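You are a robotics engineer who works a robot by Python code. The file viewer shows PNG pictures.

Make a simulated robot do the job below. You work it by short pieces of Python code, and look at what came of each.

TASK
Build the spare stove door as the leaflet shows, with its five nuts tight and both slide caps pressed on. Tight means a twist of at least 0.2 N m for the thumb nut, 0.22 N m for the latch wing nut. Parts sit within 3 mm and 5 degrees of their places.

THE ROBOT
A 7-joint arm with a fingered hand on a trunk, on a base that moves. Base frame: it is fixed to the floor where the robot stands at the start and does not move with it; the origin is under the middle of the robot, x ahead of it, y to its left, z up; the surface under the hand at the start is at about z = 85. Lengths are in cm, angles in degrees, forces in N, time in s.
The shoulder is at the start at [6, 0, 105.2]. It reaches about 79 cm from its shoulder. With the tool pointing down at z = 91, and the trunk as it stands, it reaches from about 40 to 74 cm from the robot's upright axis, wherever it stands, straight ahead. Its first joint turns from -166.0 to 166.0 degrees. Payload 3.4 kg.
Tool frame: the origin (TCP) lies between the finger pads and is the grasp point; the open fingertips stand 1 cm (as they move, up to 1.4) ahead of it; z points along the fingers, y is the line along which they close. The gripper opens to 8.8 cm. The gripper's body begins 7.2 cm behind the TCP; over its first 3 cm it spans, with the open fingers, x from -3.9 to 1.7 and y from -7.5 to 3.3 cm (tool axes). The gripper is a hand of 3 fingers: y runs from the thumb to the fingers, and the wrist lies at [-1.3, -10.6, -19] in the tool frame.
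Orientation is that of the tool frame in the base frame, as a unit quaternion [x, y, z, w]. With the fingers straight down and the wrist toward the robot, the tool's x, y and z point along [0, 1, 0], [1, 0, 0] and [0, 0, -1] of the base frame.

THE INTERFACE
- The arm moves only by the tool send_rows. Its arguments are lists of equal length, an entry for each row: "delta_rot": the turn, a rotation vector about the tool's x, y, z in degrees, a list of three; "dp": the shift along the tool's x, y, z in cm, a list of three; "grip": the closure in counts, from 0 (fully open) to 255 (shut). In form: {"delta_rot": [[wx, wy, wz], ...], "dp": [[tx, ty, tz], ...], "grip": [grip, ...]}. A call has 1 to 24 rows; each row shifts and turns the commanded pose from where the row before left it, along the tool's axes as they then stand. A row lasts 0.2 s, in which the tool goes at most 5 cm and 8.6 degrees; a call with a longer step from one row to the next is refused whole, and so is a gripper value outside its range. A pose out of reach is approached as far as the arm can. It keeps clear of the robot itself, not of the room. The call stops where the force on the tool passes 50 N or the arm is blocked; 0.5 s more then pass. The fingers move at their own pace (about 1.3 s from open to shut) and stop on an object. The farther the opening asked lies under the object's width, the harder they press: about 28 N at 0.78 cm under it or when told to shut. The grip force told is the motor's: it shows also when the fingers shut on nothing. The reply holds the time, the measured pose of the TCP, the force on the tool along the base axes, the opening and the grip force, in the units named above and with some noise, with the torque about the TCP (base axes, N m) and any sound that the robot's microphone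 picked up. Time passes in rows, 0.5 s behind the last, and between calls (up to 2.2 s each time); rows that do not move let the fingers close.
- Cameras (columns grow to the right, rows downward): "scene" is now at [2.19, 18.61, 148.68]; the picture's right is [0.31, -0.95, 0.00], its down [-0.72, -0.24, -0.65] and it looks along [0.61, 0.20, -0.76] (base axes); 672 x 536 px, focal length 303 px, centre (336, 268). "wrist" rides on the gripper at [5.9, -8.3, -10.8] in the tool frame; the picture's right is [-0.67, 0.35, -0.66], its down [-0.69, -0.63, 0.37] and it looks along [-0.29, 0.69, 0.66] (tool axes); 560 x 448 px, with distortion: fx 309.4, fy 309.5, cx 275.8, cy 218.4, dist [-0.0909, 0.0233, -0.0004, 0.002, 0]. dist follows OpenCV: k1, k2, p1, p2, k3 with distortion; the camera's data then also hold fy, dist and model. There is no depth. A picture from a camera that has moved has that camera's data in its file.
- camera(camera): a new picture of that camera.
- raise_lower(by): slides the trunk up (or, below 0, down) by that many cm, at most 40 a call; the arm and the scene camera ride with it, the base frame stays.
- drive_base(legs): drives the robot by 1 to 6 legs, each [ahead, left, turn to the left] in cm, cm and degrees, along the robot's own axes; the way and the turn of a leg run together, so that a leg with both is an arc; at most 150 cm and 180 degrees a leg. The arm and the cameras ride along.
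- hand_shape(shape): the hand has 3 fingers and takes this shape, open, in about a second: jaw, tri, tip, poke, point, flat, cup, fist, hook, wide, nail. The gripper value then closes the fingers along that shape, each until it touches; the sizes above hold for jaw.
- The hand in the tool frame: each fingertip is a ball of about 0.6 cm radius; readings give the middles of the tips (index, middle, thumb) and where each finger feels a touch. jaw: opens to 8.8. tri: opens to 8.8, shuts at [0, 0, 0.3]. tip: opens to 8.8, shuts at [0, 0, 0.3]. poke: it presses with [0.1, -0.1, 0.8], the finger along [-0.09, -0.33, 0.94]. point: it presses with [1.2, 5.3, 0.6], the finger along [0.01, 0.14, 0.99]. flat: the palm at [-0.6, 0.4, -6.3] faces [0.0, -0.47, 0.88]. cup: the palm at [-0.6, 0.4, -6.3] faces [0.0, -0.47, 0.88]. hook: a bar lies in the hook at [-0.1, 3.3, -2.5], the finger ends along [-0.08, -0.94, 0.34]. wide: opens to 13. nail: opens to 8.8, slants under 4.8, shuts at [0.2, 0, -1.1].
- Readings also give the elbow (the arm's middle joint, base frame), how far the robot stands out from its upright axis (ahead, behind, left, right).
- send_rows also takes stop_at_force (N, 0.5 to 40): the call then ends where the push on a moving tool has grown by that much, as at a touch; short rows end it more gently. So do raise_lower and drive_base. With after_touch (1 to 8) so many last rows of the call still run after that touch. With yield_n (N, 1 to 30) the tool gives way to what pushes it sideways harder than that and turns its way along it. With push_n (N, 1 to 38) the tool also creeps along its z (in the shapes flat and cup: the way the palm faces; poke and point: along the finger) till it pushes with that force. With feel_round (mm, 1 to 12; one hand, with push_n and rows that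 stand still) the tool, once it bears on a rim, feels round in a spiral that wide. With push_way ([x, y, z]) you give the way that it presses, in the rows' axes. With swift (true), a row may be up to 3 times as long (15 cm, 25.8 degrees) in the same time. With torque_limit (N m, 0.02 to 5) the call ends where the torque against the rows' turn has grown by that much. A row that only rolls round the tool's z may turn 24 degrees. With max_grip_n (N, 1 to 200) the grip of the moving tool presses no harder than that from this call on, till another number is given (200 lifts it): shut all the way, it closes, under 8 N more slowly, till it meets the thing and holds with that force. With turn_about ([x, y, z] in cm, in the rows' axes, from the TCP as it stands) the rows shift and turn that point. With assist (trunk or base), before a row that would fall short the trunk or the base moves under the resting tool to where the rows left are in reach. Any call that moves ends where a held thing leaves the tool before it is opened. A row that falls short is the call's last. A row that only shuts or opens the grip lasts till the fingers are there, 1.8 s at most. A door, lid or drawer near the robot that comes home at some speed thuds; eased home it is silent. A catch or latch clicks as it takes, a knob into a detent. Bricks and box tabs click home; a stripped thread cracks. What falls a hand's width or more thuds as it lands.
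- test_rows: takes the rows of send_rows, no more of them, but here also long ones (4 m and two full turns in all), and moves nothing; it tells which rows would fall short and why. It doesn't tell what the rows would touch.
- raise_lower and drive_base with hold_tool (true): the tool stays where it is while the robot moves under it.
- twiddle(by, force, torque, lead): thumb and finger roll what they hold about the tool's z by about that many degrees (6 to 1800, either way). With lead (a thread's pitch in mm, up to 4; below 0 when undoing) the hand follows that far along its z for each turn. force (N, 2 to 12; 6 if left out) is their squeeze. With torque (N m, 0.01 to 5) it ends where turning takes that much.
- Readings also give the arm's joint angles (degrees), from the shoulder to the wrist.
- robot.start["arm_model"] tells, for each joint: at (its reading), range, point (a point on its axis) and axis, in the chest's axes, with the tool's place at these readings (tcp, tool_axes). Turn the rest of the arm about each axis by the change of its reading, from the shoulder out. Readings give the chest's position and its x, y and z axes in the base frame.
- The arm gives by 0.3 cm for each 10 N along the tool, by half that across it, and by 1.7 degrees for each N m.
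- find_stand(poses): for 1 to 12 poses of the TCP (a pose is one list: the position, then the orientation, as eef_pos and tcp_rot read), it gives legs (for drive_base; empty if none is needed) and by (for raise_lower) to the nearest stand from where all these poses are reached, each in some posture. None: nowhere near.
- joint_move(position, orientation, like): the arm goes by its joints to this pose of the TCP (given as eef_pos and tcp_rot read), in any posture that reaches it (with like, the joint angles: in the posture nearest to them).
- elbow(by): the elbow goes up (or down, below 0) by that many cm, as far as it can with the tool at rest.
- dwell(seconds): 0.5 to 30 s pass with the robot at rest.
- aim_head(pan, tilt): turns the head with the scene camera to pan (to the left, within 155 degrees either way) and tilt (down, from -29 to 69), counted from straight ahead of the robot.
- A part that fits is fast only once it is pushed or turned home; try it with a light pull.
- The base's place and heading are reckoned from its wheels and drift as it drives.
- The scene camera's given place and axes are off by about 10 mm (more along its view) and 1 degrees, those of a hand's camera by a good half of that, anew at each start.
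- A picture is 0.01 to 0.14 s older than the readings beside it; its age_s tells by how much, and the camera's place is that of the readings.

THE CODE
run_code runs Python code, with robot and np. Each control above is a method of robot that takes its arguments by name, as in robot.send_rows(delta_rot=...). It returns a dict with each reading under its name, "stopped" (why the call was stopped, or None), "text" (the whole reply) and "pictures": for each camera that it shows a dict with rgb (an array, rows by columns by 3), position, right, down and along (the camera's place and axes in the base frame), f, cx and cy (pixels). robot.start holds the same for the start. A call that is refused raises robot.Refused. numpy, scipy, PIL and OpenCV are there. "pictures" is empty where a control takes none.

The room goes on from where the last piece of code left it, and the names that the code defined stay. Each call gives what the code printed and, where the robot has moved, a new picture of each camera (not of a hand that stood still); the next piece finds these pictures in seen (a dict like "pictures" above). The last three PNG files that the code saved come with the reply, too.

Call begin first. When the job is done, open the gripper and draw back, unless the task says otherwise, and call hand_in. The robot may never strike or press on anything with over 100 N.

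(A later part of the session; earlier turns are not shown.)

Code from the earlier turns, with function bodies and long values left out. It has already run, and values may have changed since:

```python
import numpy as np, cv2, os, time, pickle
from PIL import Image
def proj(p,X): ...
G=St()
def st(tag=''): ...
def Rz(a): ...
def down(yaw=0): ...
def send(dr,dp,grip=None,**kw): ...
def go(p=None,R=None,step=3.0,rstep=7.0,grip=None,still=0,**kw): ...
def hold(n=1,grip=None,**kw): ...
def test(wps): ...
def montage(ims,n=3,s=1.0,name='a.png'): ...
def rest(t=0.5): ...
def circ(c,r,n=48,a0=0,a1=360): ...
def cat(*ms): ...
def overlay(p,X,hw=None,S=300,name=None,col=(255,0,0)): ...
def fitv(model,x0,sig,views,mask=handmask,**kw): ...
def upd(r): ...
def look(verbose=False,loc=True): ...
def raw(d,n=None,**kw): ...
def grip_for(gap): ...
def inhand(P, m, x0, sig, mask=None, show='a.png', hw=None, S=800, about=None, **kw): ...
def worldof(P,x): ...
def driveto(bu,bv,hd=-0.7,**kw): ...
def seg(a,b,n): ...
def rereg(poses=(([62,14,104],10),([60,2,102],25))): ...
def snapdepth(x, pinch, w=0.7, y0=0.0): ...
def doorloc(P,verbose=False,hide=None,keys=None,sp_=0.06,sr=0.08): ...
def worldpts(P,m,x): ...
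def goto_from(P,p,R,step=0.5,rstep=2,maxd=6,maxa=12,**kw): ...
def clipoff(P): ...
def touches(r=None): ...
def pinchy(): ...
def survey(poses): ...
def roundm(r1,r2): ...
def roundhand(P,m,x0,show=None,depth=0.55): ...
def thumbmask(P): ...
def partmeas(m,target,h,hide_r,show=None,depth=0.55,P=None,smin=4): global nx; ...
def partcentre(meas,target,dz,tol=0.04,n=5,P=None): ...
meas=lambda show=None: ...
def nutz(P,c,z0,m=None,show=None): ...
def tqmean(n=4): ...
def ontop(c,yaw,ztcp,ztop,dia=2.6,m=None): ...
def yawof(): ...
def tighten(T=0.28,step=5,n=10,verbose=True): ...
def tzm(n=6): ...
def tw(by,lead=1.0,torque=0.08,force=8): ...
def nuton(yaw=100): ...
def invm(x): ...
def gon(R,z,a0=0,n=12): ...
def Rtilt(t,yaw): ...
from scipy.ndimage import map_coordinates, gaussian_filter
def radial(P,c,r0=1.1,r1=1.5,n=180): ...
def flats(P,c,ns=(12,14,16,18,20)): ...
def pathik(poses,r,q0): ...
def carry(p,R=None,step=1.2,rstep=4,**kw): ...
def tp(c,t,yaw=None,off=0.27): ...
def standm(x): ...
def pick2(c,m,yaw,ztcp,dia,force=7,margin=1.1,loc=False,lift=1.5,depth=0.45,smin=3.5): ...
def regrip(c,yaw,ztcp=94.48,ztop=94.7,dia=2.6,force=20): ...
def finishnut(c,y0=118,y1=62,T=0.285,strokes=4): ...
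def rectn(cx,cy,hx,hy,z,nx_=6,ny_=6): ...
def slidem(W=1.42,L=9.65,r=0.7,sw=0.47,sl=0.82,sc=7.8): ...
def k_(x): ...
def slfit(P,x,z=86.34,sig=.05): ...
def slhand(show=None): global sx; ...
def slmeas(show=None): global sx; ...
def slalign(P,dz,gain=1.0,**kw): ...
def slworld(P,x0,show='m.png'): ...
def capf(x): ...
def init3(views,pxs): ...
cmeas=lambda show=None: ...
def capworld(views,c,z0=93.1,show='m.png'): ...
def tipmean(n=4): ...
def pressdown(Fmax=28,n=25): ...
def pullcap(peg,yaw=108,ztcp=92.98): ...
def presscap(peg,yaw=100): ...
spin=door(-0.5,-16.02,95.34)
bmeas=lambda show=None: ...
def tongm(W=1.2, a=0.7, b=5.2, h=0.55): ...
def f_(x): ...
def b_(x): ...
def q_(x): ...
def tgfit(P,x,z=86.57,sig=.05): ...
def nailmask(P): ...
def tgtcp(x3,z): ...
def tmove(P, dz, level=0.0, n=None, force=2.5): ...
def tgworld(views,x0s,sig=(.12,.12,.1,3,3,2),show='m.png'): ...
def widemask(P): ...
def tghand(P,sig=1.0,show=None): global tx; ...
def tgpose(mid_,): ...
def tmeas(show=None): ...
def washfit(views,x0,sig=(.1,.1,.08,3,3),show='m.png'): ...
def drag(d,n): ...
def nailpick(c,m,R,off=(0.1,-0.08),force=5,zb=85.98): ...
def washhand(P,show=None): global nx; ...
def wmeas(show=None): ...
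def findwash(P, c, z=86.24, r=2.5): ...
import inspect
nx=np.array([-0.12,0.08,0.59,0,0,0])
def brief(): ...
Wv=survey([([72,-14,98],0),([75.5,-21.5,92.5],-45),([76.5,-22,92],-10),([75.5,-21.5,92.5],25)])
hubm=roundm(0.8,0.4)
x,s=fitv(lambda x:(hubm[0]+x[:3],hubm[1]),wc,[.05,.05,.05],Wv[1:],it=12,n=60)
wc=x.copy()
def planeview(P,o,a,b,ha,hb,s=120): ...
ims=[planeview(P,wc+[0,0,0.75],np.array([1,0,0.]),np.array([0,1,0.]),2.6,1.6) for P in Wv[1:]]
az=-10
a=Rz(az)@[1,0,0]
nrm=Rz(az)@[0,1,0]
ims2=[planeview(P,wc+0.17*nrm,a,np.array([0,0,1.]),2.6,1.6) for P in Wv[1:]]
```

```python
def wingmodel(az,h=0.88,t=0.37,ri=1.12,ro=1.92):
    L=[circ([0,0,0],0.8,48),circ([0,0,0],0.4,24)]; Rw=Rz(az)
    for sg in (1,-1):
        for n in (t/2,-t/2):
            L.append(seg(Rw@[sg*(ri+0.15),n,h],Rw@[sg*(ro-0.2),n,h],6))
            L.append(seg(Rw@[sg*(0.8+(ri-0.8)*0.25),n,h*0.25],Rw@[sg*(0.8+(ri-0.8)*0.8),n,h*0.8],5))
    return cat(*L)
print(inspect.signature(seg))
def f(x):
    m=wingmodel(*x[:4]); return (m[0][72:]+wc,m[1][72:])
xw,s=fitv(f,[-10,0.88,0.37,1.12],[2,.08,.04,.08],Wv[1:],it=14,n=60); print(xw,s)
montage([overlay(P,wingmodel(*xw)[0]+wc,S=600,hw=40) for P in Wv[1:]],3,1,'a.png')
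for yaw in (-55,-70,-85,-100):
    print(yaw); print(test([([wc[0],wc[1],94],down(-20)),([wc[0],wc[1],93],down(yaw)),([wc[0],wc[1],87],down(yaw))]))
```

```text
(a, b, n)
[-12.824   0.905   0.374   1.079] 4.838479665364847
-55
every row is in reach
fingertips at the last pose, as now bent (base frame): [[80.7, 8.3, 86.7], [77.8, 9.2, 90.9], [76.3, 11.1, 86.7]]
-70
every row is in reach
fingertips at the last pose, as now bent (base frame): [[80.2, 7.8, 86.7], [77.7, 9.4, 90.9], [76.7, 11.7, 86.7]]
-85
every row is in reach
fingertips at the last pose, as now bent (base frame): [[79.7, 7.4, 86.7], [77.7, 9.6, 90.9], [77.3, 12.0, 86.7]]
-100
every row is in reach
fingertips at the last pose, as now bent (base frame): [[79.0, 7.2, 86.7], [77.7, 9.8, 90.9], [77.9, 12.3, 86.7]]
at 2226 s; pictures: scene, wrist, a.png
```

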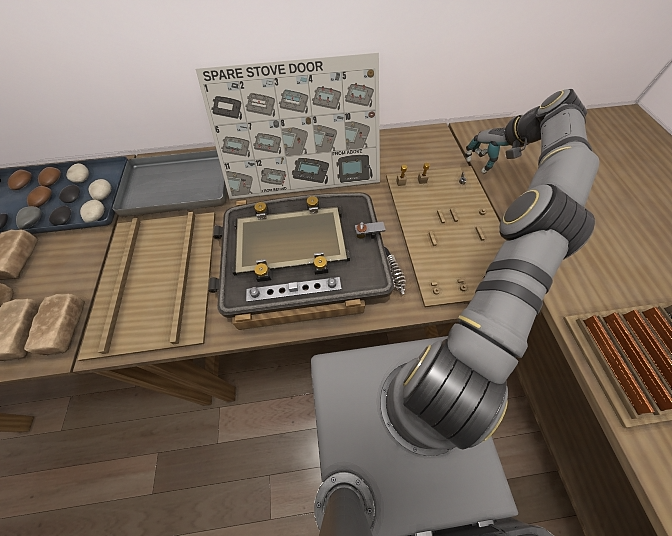

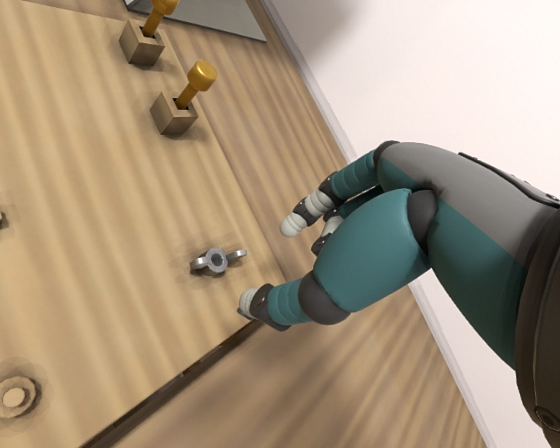

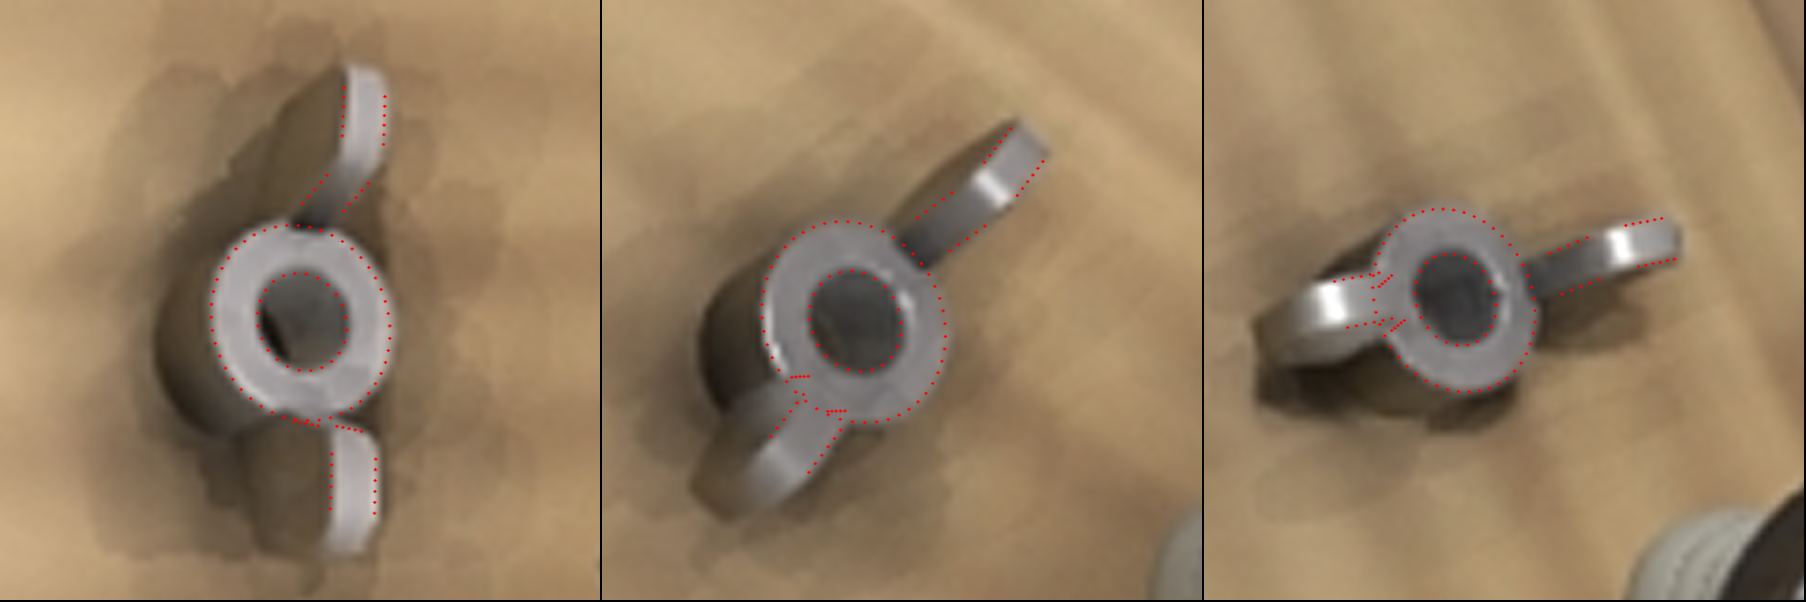

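```python
WP=(0.9,0.375,1.08)
def wingfit(P,c,az,sig=.06,saz=2,sz=0):
    P['mask']=thumbmask(P)
    def f(x):
        m=wingmodel(x[3],*WP); return (m[0]+x[:3],m[1])
    x,s=fitv(f,np.r_[c,az],[sig,sig,sz,saz],[P],it=9,n=40); return x[:3],x[3],s
yw=-92; R=down(yw); waz=-12.8
hold(1,grip=grip_for(2.9))
go([wc[0],wc[1],93],down(-20),step=2); go([wc[0],wc[1],92],R,step=1,rstep=7,stop_at_force=5); st(); print(G.q)
rest(); P=look(); c,a,s=wingfit(P,wc,waz); print(c,a,s); assert s>4
goto_from(P,np.r_[c[:2],88.9],R,step=1,stop_at_force=3); rest(); P=look(); c,a,s=wingfit(P,c,a); print(c,a,s,P['tp'],P['dx'])
overlay(P,wingmodel(a,*WP)[0]+c,S=700,hw=60,name='a.png'); print(G.tips)
```

```text
p [ 76.11 -20.1   91.89] yaw -92.3 tilt 0.1 F [-0.8 -0.  -0.3] T [ 0.01 -0.02 -0.02] gap 3.04 gf 0.0 stop: None 
[  2.7  66.7 -42.1  41.4   3.   66.4  72.8]
[ 76.125 -20.061  87.074] -12.77548944623015 6.177178403463821
[ 76.155 -20.104  87.074] -14.120053000910673 5.377970530125816 [ 76.162 -20.089  88.931] [0. 0. 0. 0. 0. 0.]
[[ 0.    1.97  0.34]
 [-0.77 -0.33 -3.92]
 [-0.02 -2.05  0.24]]
at 2235 s; pictures: scene, wrist, a.png
```

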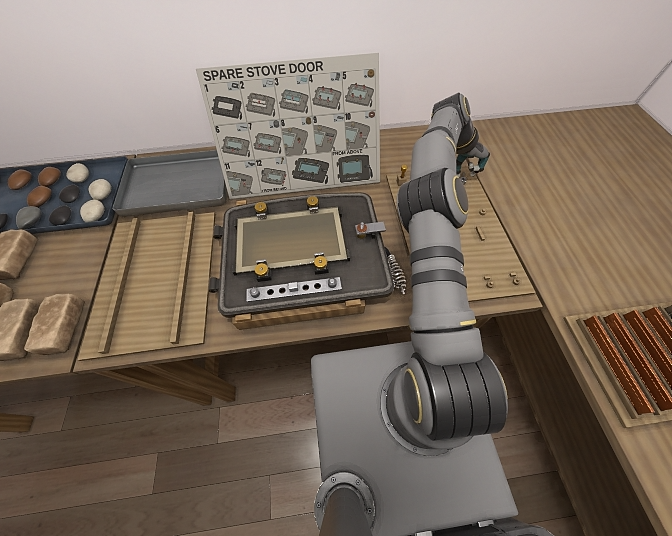

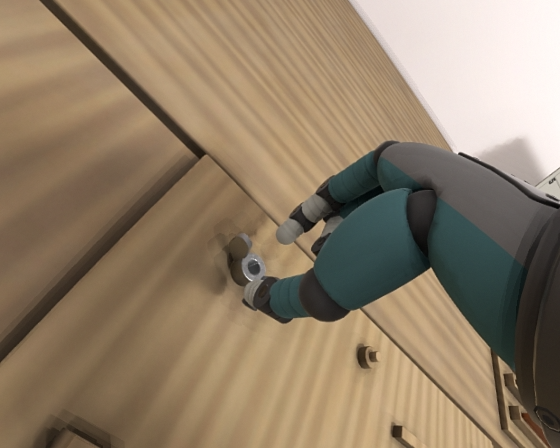

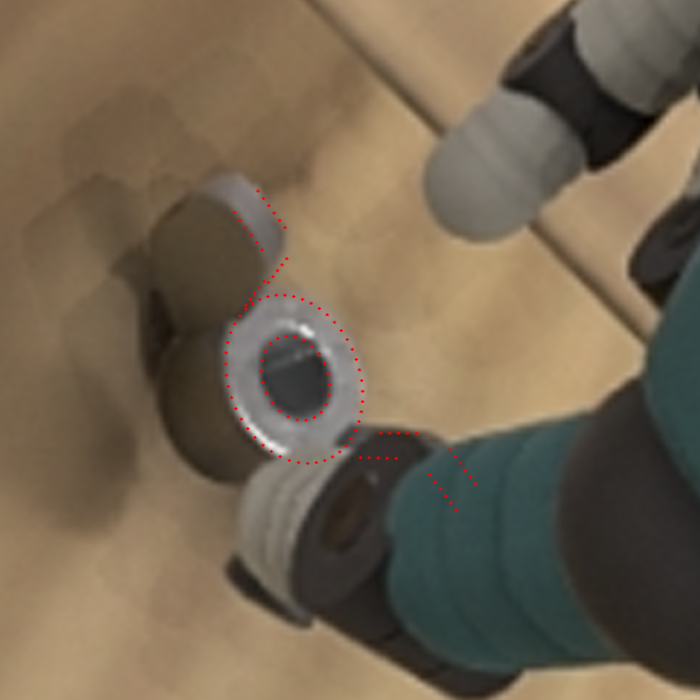

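```python
goto_from(P,np.r_[c[:2],87.05],R,step=0.5,stop_at_force=2); st()
for k in range(3):
    rest(); P=look(loc=False); c,a,s=wingfit(P,c,a,.04); e=np.r_[c[:2],87.0]-P['tp']; print(e.round(2),round(a,1),round(s,1),touches()); assert np.abs(e).max()<0.5
    if np.abs(e[:2]).max()<0.06 and abs(e[2])<0.08: break
    raw(e*0.7,n=1)
hold(1,grip=grip_for(1.6+0.35),max_grip_n=4); hold(2,grip=255,max_grip_n=4); st(); print(G.tips)
raw([0,0,1.0],n=5); rest(); st()
wingm=wingmodel(0,*WP)
def winghand(P,show=None,sz=2):
    global nx
    Q=dict(P); Q['mask']=thumbmask(P)
    x,s=inhand(Q,wingm,nx,[.05,.05,.05,2,2,sz],hw=45,S=600,it=12,n=50,show=show)
    nx=snapdepth(x,[0,0,-0.3],y0=pinchy()); print('wing in hand',nx.round(2),'%.1f'%s,'gap',G.gap,touches()[0],touches()[2]); return s
P=look(loc=False); nx=np.array([0,0,0.05,0,0,a-yw]); winghand(P,'a.png')
```

```text
p [ 76.12 -19.98  86.94] yaw -92.2 tilt 0.1 F [ 0.1 -0.7 -0.1] T [-0.02 -0.05  0.  ] gap 3.04 gf 0.1 stop: None 
[ 0.02 -0.14 -0.02] -13.3 4.8 [None, None, None]
[-0.07  0.06  0.03] -13.9 4.9 [None, None, None]
[0.04 0.01 0.06] -11.3 4.2 [None, None, None]
 p [ 76.12 -19.88  86.89] yaw -92.2 tilt 0.1 F [-0.5 -0.2  0.1] T [ 0.03 -0.01  0.  ] gap 0.93 gf 3.7 stop: None mean force: [0.13, -0.26, -0.17] | touch: [[-0.01, 0.73, 0.39], -, [0.17, -0.82, 0.24]]
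[[-0.02  1.03  0.41]
 [-0.74 -0.29 -4.39]
 [ 0.03 -1.39  0.32]]
 p [ 76.17 -20.09  88.02] yaw -92.2 tilt 0.1 F [-0.2  0.8  0.6] T [-0.02 -0.01  0.  ] gap 0.93 gf 3.5 stop: None mean force: [0.04, -0.04, -0.29] | touch: [[0.03, 0.72, 0.41], -, [0.13, -0.76, 0.34]]
wing in hand [-0.1  -0.02  0.02  0.44 -1.23 76.23] 3.8 gap 0.93 [0.03 0.72 0.41] [ 0.13 -0.76  0.34]
at 2243 s; pictures: scene, wrist, a.png
```

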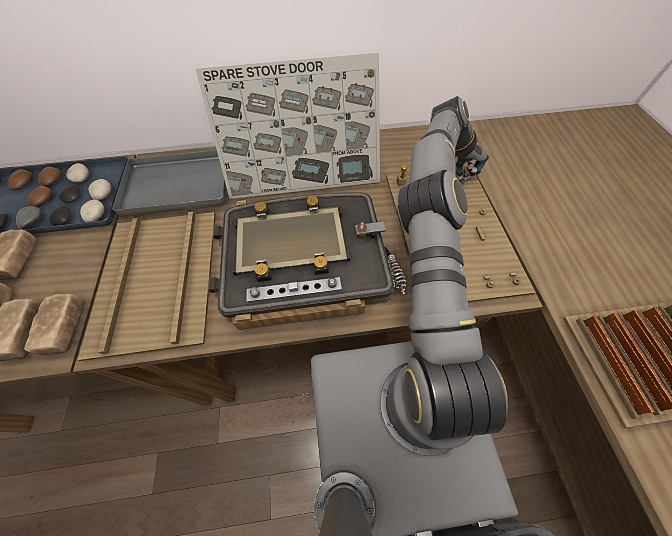

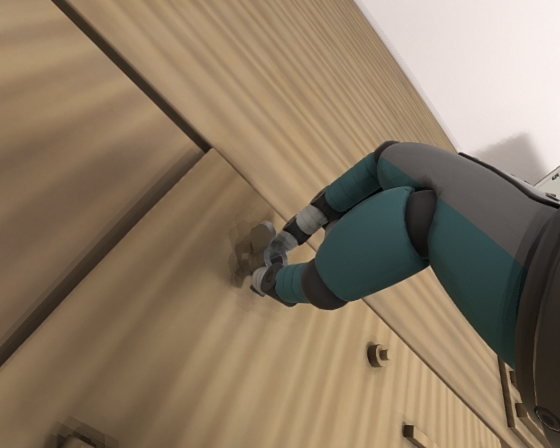

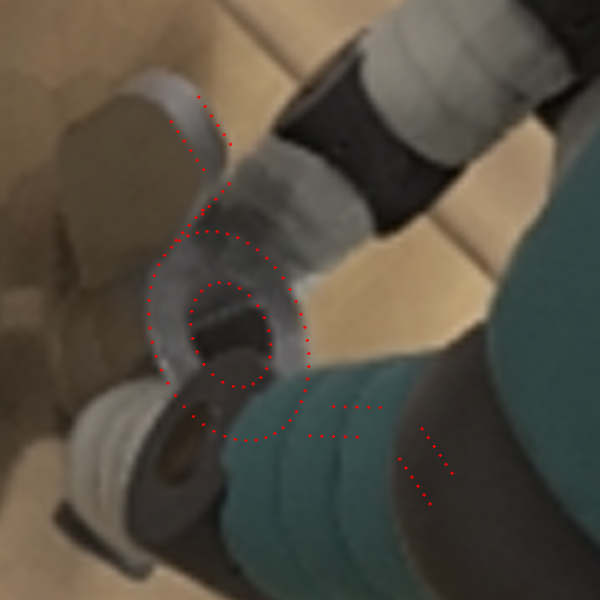

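```python
print(G.q)
path=[([70,-16,89.5],down(-80)),([64,-10,89.5],down(-40)),([60,-3,89.5],down(0)),([59,0,90],down(40)),([59,1,97.2],down(60)),(spin+[0,0,1.8],down(90))]
print(test(path))
for y in (120,150,170): print(y,test(path+[(spin+[0,0,1.8],down(y))]))
for y in (-40,-70,-100): print(y,test(path+[(spin+[0,0,0],down(30)),(spin+[0,0,-0.3],down(y))]))
for o in pathik(path+[(spin+[0,0,0],down(y)) for y in (120,150,120,90,60,30,0,-30,-60,-90)],G.r,G.q): print(o)
```

```text
[  2.2  69.7 -41.5  43.5   3.   62.2  74.9]
every row is in reach
fingertips at the last pose, as now bent (base frame): [[49.7, 34.0, 96.8], [50.9, 32.9, 101.9], [50.6, 31.7, 96.9]]
120 every row is in reach
fingertips at the last pose, as now bent (base frame): [[49.3, 33.6, 96.8], [50.8, 33.3, 101.9], [51.2, 32.1, 96.9]]
150 every row is in reach
fingertips at the last pose, as now bent (base frame): [[49.0, 33.1, 96.8], [50.5, 33.6, 101.9], [51.4, 32.8, 96.9]]
170 every row is in reach
fingertips at the last pose, as now bent (base frame): [[49.1, 32.7, 96.8], [50.3, 33.7, 101.9], [51.4, 33.2, 96.9]]
-40 every row is in reach
fingertips at the last pose, as now bent (base frame): [[51.2, 32.6, 94.7], [49.6, 32.4, 99.8], [48.9, 33.3, 94.8]]
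-70 every row is in reach
fingertips at the last pose, as now bent (base frame): [[50.9, 32.1, 94.7], [49.4, 32.7, 99.8], [49.2, 33.9, 94.8]]
-100 every row is in reach
fingertips at the last pose, as now bent (base frame): [[50.4, 31.9, 94.7], [49.4, 33.1, 99.8], [49.8, 34.2, 94.8]]
(array([-15.,  48., -45.,  86.,  -3.,  39.,  67.]), np.float64(0.0))
(array([-10.,  20., -33., 120., -15.,   8.,  36.]), np.float64(0.01))
(array([ 91.,  23.,  71., 133., -43.,   7.,  12.]), np.float64(0.0))
(array([ 98.,  62.,  87., 124., -49.,  38., -30.]), np.float64(0.0))
(array([ 93.,  68.,  98., 112., -40.,  62., -48.]), np.float64(0.0))
(array([ 72.,  71.,  98., 107., -38.,  70., -59.]), np.float64(0.02))
(array([ 59.,  77.,  95.,  95., -39.,  89., -83.]), np.float64(0.0))
(array([  47.,   78.,   94.,   84.,  -43.,  107., -105.]), np.float64(0.02))
(array([ 59.,  77.,  95.,  95., -39.,  89., -83.]), np.float64(0.0))
(array([ 72.,  72.,  96., 108., -40.,  68., -60.]), np.float64(0.0))
(array([ 83.,  61.,  96., 122., -43.,  46., -32.]), np.float64(0.0))
(array([ 94.,  37., 101., 133., -44.,  26.,   3.]), np.float64(0.0))
(array([121.,  13., 131., 138., -46.,  19.,  47.]), np.float64(0.01))
(array([128.,   5., 146., 133., -55.,  37.,  89.]), np.float64(0.02))
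(array([125.,  -7., 147., 123., -42.,  54., 108.]), np.float64(0.02))
(array([127., -19., 146., 109., -26.,  71., 121.]), np.float64(0.0))
at 2243 s; pictures: scene, wrist
```

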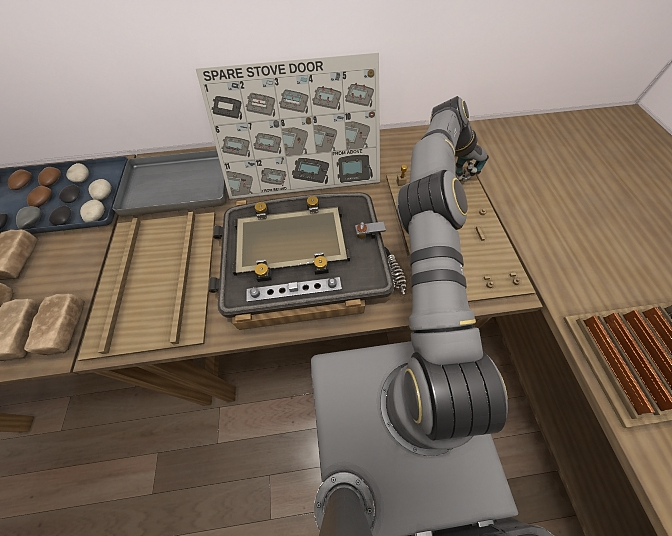

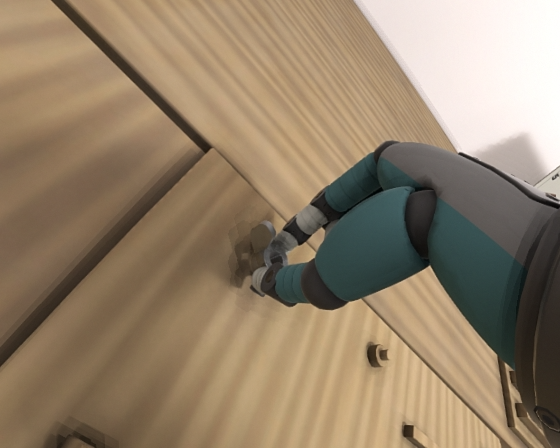

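```python
carry([74,-18.5,89.2],down(-85),step=0.8,rstep=4); brief()
carry([73,-16,89.2],down(-30),step=0.8,rstep=4); brief(); print(G.q)
carry([72,-14,89.2],down(15),step=0.8,rstep=4); brief(); print(G.q)
rest(); P=look(loc=False); winghand(P,'a.png')
carry([62,-3,89.2],down(50),step=1,rstep=4); brief(); print(G.q)
rest(); P=look(loc=False); winghand(P,'b.png')
```

```text
2244.1 gap 0.93 [0.03 0.71 0.39] [ 0.13 -0.81  0.26] [-0.02  1.03  0.41] [ 0.03 -1.39  0.32]
2247.4 gap 0.94 [-0.02  0.68  0.44] [ 0.06 -0.81  0.27] [-0.02  1.03  0.41] [-0.05 -1.33  0.2 ]
[23.  36.8 -3.3 90.2 -1.  15.9  5.1]
2250.3 gap 0.94 [-0.05  0.72  0.38] [ 0.14 -0.75  0.27] [-0.02  1.03  0.41] [-0.05 -1.33  0.2 ]
[ 59.8  47.9  39.9  82.7  -0.3  32.3 -51.8]
wing in hand [-0.09  0.06  0.03  0.49  0.82 73.49] 4.9 gap 0.94 [-0.03  0.68  0.44] [ 0.03 -0.74  0.33]
2254.3 gap 0.94 [0.   0.72 0.39] [ 0.08 -0.83  0.3 ] [-0.02  1.03  0.41] [-0.05 -1.33  0.2 ]
[ 79.   42.8  60.3 108.    0.3  39.8 -80.3]
wing in hand [-0.08  0.07  0.04 -0.26  1.45 71.95] 5.2 gap 0.94 [-0.04  0.74  0.34] [ 0.1  -0.82  0.26]
at 2255 s; pictures: scene, wrist, a.png, b.png
```

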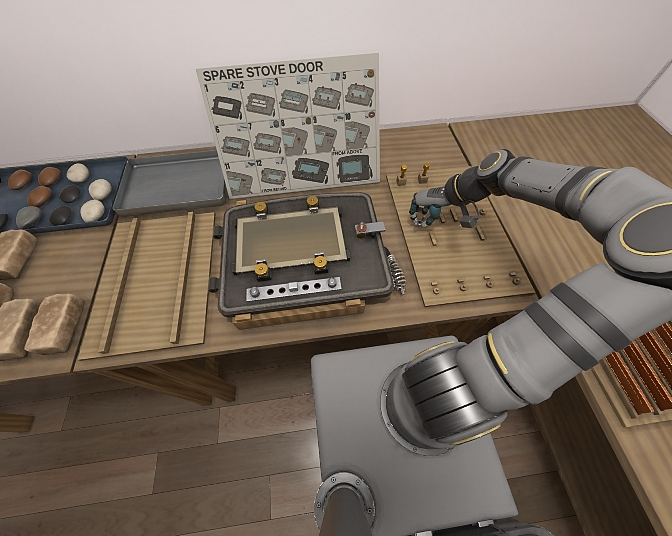

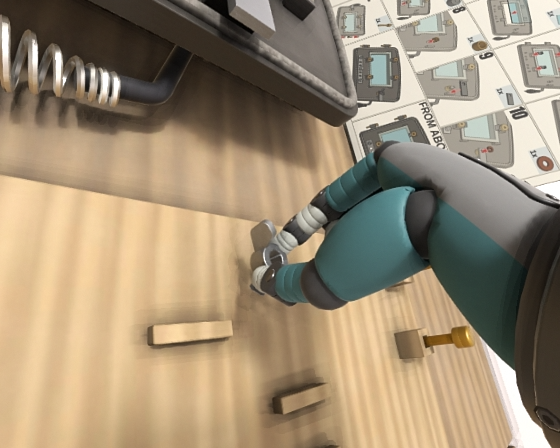

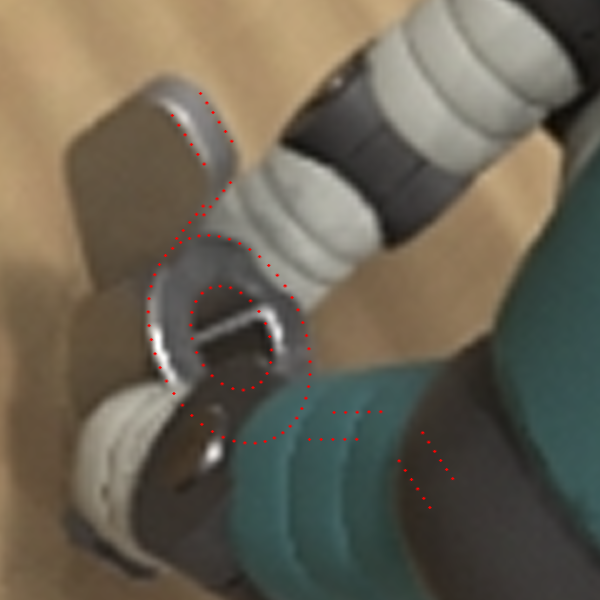

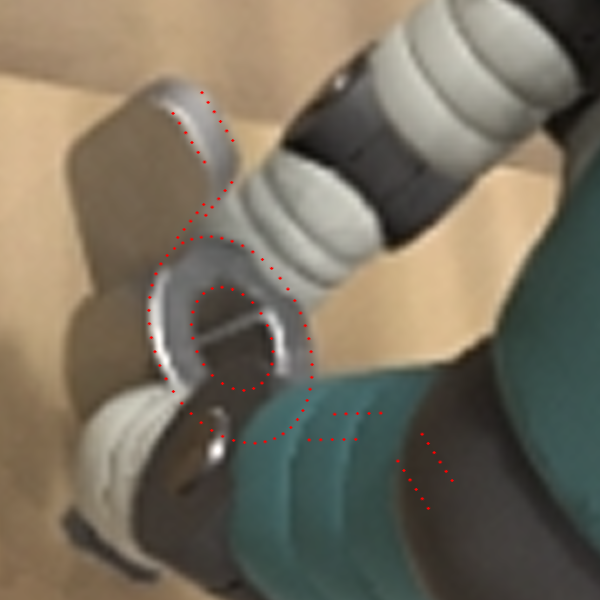

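```python
R=down(55)
carry([60,0.5,97.2],R,step=1,rstep=4); brief()
carry(spin+[0.1,0,1.8],R,step=1,rstep=4); brief()
WH=1.07
def wingmeas(show=None):
    rest(); P=look(loc=False); assert touches()[2] is not None; s=winghand(P); assert s>3
    pw,Rw=worldof(P,nx); hide=np.vstack([circ(pw,1.0)[0],circ(pw-WH*Rw[:,2],1.0)[0],worldpts(P,wingm,nx)]); X=doorloc(P,hide=hide); pw,Rw=worldof(P,nx)
    n=np.array([0,0,1.])+0.6*(Rw[:,2]-[0,0,1]); P['bot']=pw-WH*n
    print('   bottom-spin',(P['bot']-spin).round(2),'tilt',np.degrees(Rw[:2,2]).round(1),'F',G.fm.round(1),'loc',P['dx'][:3].round(2))
    if show: montage([overlay(P,np.vstack([X,worldpts(P,wingm,nx)]),S=700,hw=200),overlay(P,np.vstack([circ(spin,0.3,24)[0],circ(np.r_[spin[:2],93.83],1.1,40)[0],worldpts(P,wingm,nx),circ(P['bot'],0.8,40)[0]]),S=700,hw=55)],2,1,show)
    return P
P=wingmeas('a.png')
```

```text
2257.4 gap 0.94 [-0.02  0.71  0.41] [ 0.07 -0.84  0.29] [-0.02  1.03  0.41] [-0.05 -1.33  0.2 ]
2260.2 gap 1.02 [0.03 0.67 0.44] [ 0.02 -0.75  0.19] [-0.02  1.03  0.41] [-0.18 -1.28  0.16]
wing in hand [-0.06  0.    0.04 -0.34  3.92 73.23] 5.9 gap 1.02 [-0.05  0.76  0.43] [ 0.03 -0.82  0.19]
   bottom-spin [-0.05 -0.04  0.73] tilt [-0.5  3.4] F [ 0.  -0.1 -0.2] loc [0.03 0.04 0.06]
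at 2261 s; pictures: scene, wrist, a.png
```

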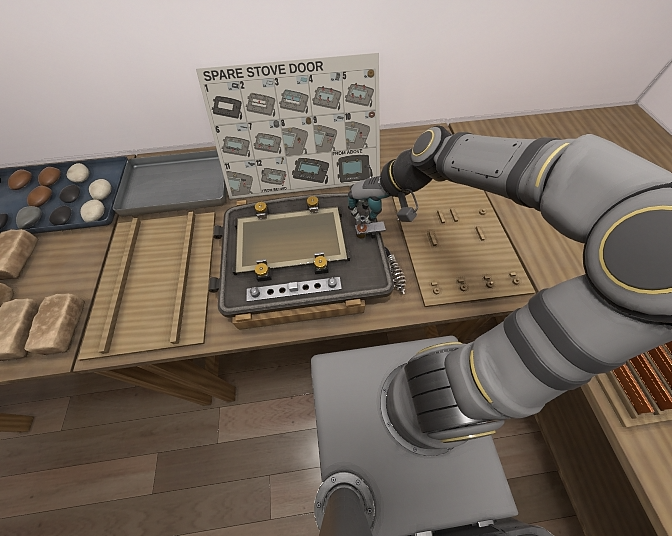

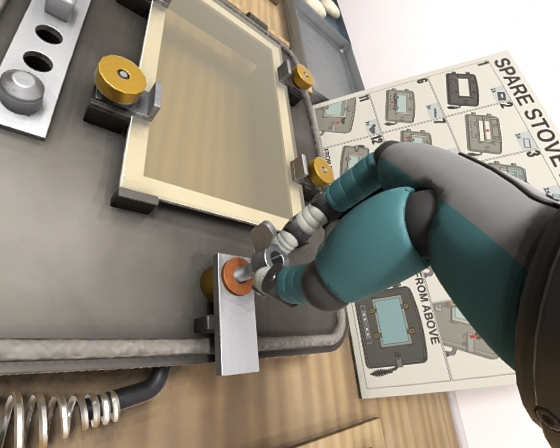

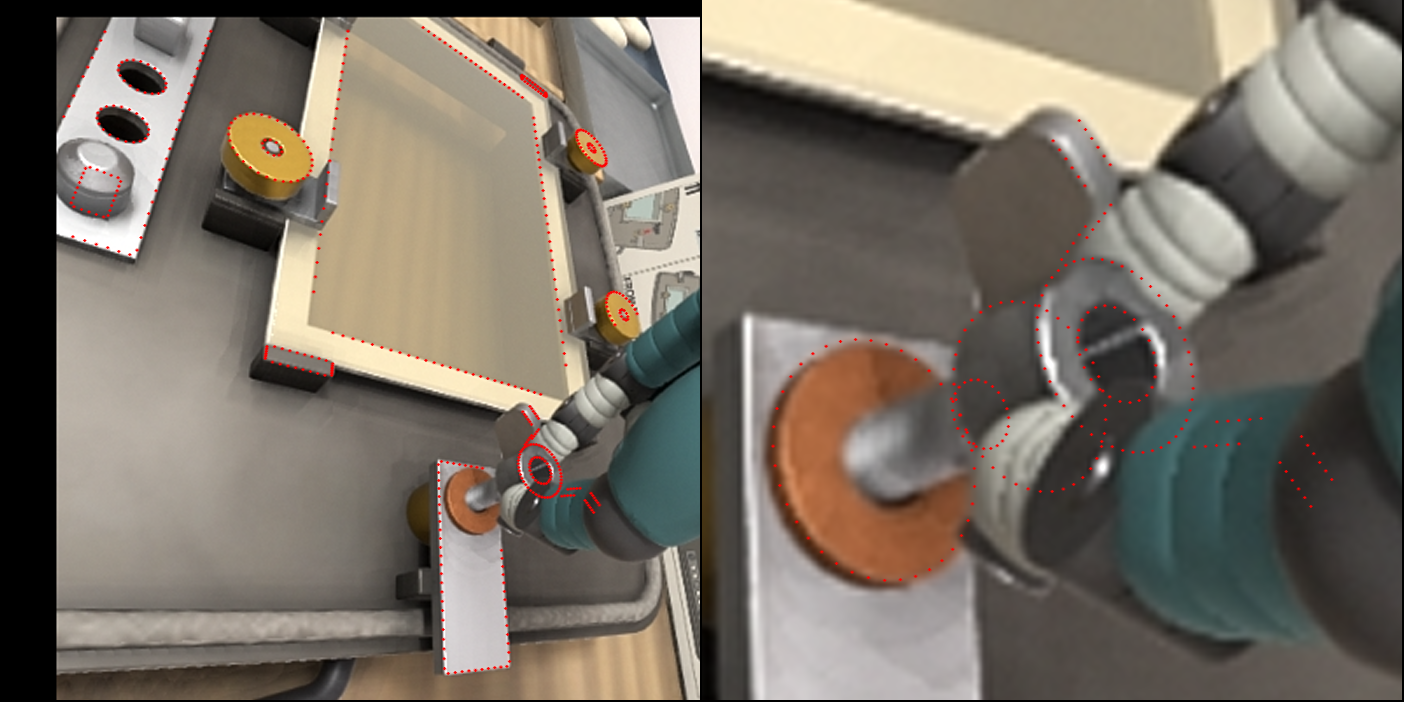

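```python
raw([0.03,0.03,-0.55],n=2,stop_at_force=2); P=wingmeas()
e=spin-P['bot']; assert np.abs(e[:2]).max()<0.25
raw([e[0]*0.6,e[1]*0.6,-0.1],n=1,stop_at_force=2)
raw([0,0,-0.8],n=8,stop_at_force=2); st()
P=wingmeas('a.png')
```

```text
wing in hand [-0.09  0.07  0.06  1.54  0.91 72.13] 5.4 gap 1.04 [0.1  0.77 0.4 ] [ 0.14 -0.81  0.15]
   bottom-spin [-0.13 -0.07  0.29] tilt [1.3 0.6] F [-0.2 -0.2 -0.1] loc [-0.   -0.02  0.03]
 p [58.97 12.25 95.68] yaw 55.2 tilt 0.4 F [-0.2  0.3  0.7] T [-0.03 -0.02  0.  ] gap 1.09 gf 4.2 stop: None touch: [[0.11, 0.75, 0.27], -, [0.08, -0.78, 0.08]]
wing in hand [-0.1   0.07 -0.02 -2.6  -2.93 67.45] 5.2 gap 1.08 [0.07 0.66 0.26] [ 0.11 -0.85  0.02]
   bottom-spin [-0.02  0.07 -0.68] tilt [-2.6 -3. ] F [ 0.1 -0.  -0.3] loc [ 0.03 -0.03  0.06]
at 2265 s; pictures: scene, wrist, a.png
```

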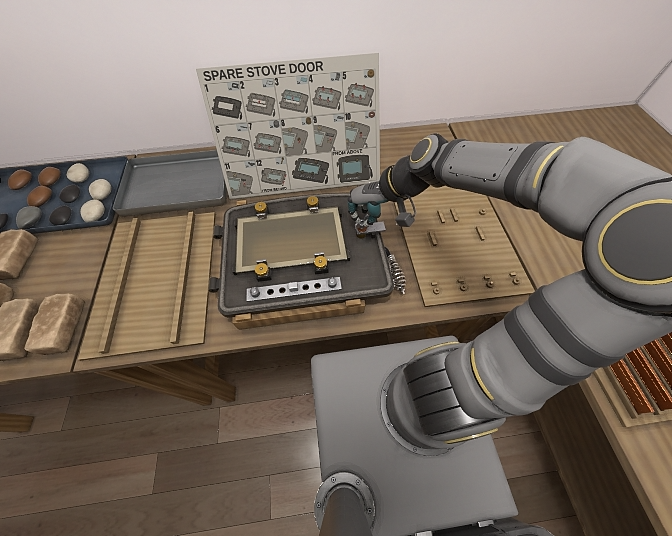

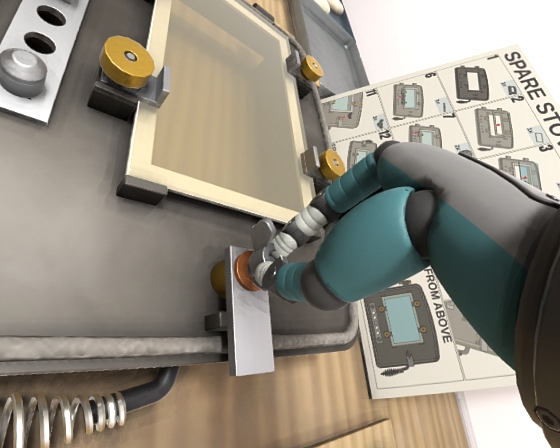

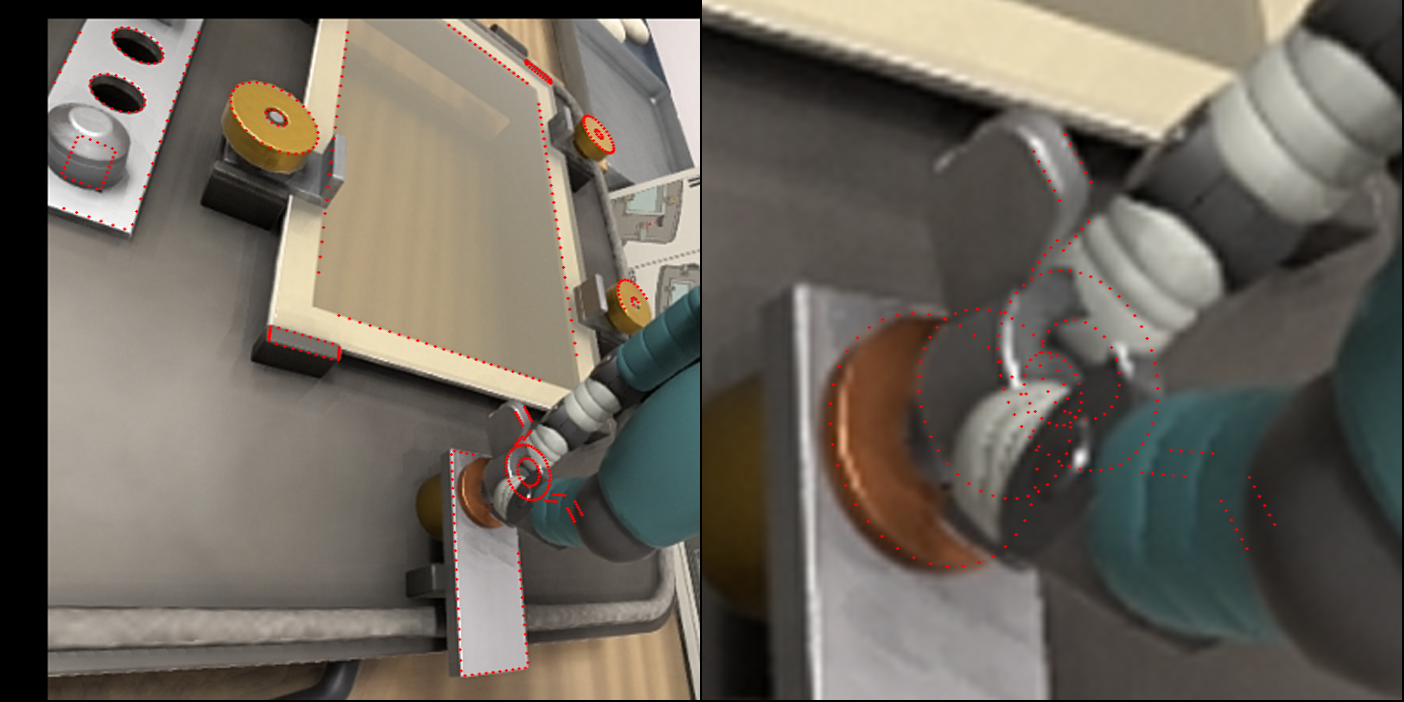

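```python
raw([0,0,-0.7],n=8,stop_at_force=1.5); st()
P=wingmeas('a.png'); print(G.tips)
```

```text
p [59.08 12.15 95.43] yaw 55.2 tilt 0.4 F [-1.  -0.7 -1.3] T [0.03 0.01 0.  ] gap 1.06 gf 3.9 stop: stopped in row 4: the force on the tool changed by as much as was asked; the commanded pose now lies on the row's line, as far along as the tool got touch: [[0.03, 0.62, 0.33], -, [0.06, -0.89, 0.14]] | stopped in row 4: the force on the tool changed by as much as was asked; the commanded pose now lies on the row's line, as far along as the tool got
wing in hand [-0.16  0.08 -0.01 -5.08 -3.89 65.01] 5.4 gap 1.06 [0.1  0.59 0.31] [ 0.09 -0.98  0.12]
   bottom-spin [ 0.02  0.02 -0.89] tilt [-5.1 -3.8] F [-0.9 -0.5 -1.4] loc [-0.02 -0.05  0.07]
[[ 0.09  0.83  0.29]
 [-0.77 -0.31 -4.75]
 [-0.08 -1.05  0.08]]
at 2267 s; pictures: scene, wrist, a.png
```

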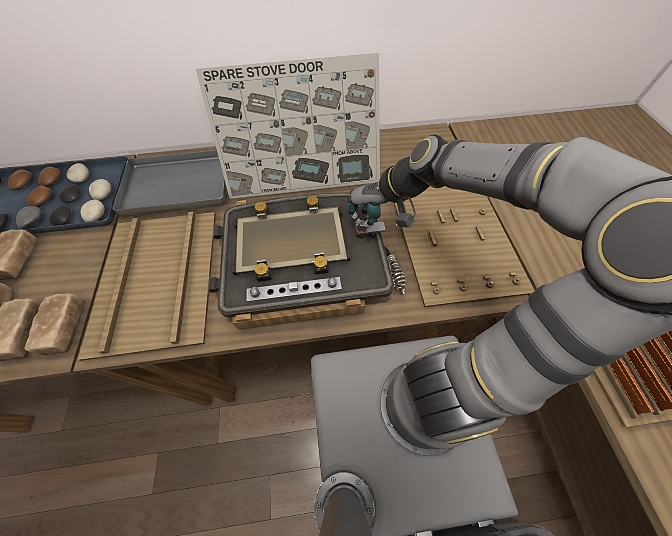

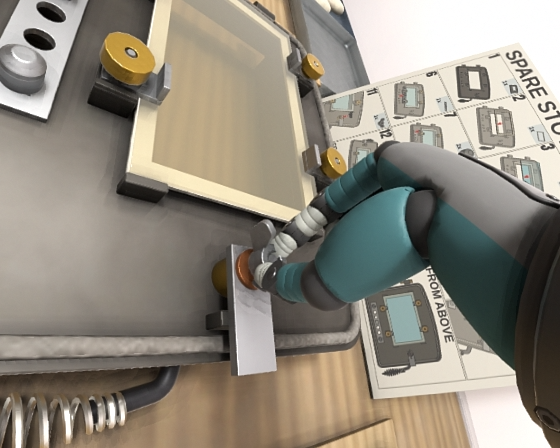

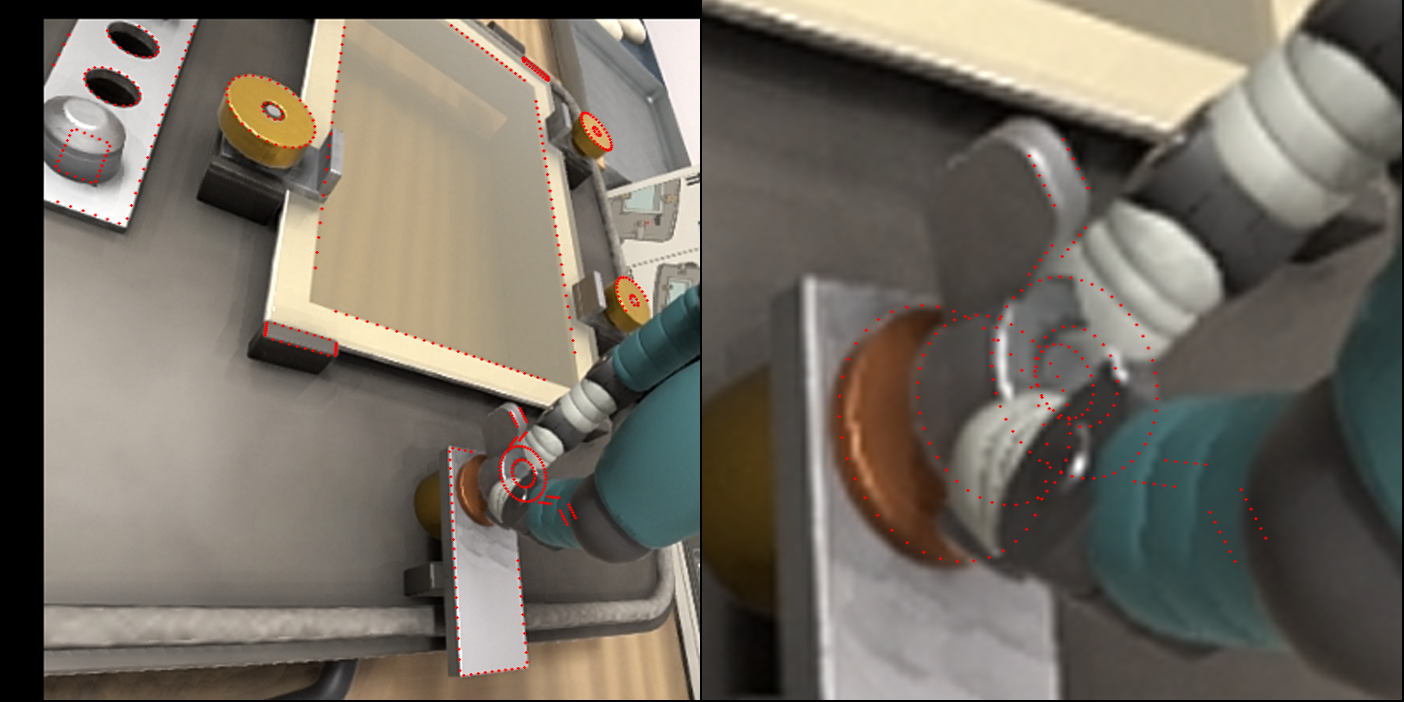

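```python
for k in range(3):
    send([[0,0,6]]*5,[[0,0,0.004]]*5,turn_about=[0.06,-0.1,0],stop_at_force=5); st(); print(G.tips[0],G.tips[2],G.q)
    if G.r['stopped'] or touches()[2] is None: break
P=wingmeas('a.png')
```

```text
p [59.27 11.95 95.55] yaw 24.8 tilt 0.3 F [-1.3 -2.7  0.9] T [-0.02 -0.01  0.05] gap 0.63 gf 3.6 stop: None touch: [[0.17, 0.51, 0.46], -, [-0.02, -0.92, 0.16]]
[0.18 0.73 0.38] [-0.11 -1.08  0.28] [115.2  11.  115.4 133.4  20.7  19.1 -45.5]
 p [58.93 11.96 95.43] yaw -5.0 tilt 0.5 F [-1.3 -2.7  1.4] T [-0.02  0.01  0.03] gap 0.64 gf 3.8 stop: None touch: [[0.0, 0.62, 0.39], -, [-0.04, -0.91, 0.32]]
[0.05 0.83 0.36] [ 0.03 -1.07  0.26] [138.2   9.2 147.9 137.  -41.8  18.4  49.3]
 p [58.92 11.99 95.48] yaw -34.9 tilt 0.4 F [-1.6 -1.6 -0.4] T [-0.01 -0.01  0.05] gap 0.64 gf 4.4 stop: None touch: [[-0.05, 0.51, 0.45], -, [0.01, -0.95, 0.25]]
[0.05 0.83 0.36] [-0.17 -1.2   0.36] [128.5   3.2 147.8 131.6 -52.8  39.4  92.2]
wing in hand [-0.16  0.04  0.05 -0.18  1.91 71.2 ] 3.6 gap 0.64 [-0.01  0.61  0.43] [-0.09 -0.92  0.2 ]
   bottom-spin [-0.03  0.17 -0.82] tilt [ 1.5 -0.1] F [-2.4 -1.4 -0.2] loc [0.07 0.05 0.05]
at 2272 s; pictures: scene, wrist, a.png
```

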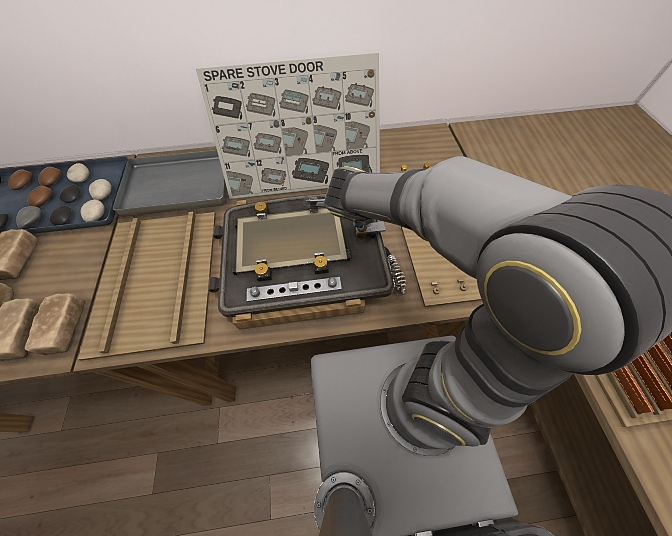

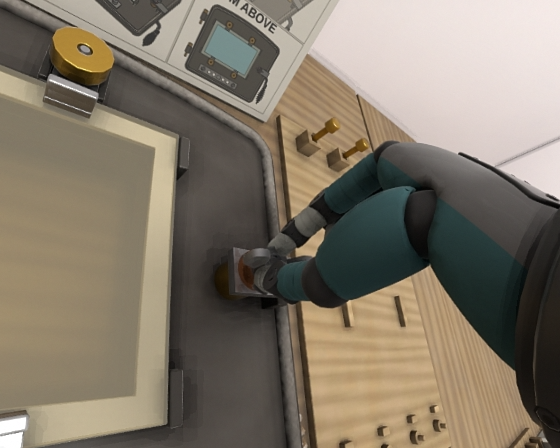

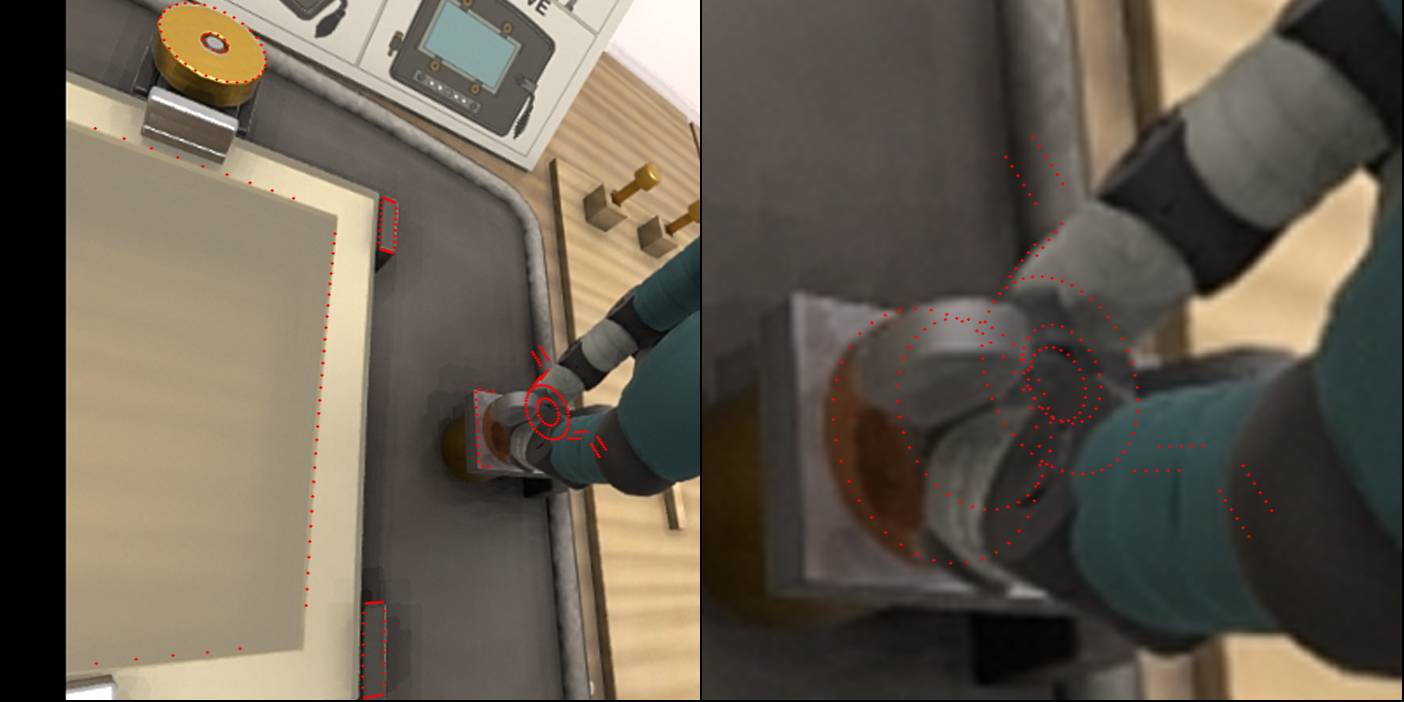

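```python
hold(1,grip=grip_for(3.2)); hold(1); st()
raw([0,0,3.0],n=4,stop_at_force=4); st()
go(spin+[0,0,4.5],down(0),step=1,rstep=5)
Wv=[]
for p,y in ((spin+[0.8,-2,3.5],20),(spin+[2,-1,3.5],70),(spin+[2,1,3.5],120)):
    go(p,down(y),step=1.5,rstep=6); rest(); P=look(loc=False); P['mask']=thumbmask(P); doorloc(P,hide=circ(spin,2.0)[0]); Wv.append(P); print(G.q)
def wingworld(views,az0=None,z0=95.3,show='a.png'):
    def f(x):
        m=wingmodel(x[3],*WP); return (m[0]+x[:3],m[1])
    out=[fitv(f,np.r_[spin[:2],z0,a],[.03,.03,.15,12],views,it=9,n=40) for a in (np.arange(0,180,30) if az0 is None else [az0])]
    x,s=max(out,key=lambda o:o[1]); print('wing nut: off',(x[:2]-spin[:2]).round(2),'hub top %.2f az %.1f score %.1f'%(x[2],x[3],s))
    if show: montage([overlay(P,f(x)[0],S=600,hw=50) for P in views],len(views),1,show)
    return x,s
xw,s=wingworld(Wv)
```

```text
p [59.1  11.92 95.51] yaw -34.8 tilt 0.3 F [ 0.2 -0.2  0. ] T [-0.03 -0.01  0.02] gap 2.86 gf 0.0 stop: None mean force: [-0.32, -0.41, 0.53]
 p [58.98 11.93 98.54] yaw -34.8 tilt 0.3 F [ 0.7 -0.1  0.3] T [-0.01 -0.01  0.01] gap 2.86 gf 0.1 stop: None 
[ 96.1  45.3 108.5 130.2 -58.4  38.1  22.4]
[ 75.   72.3 102.1 108.9 -47.4  64.9 -37.5]
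[ 51.6  79.4 102.   85.3 -43.2  96.7 -78. ]
wing nut: off [0.01 0.01] hub top 95.48 az 91.6 score 6.7
at 2285 s; pictures: scene, wrist, a.png
```

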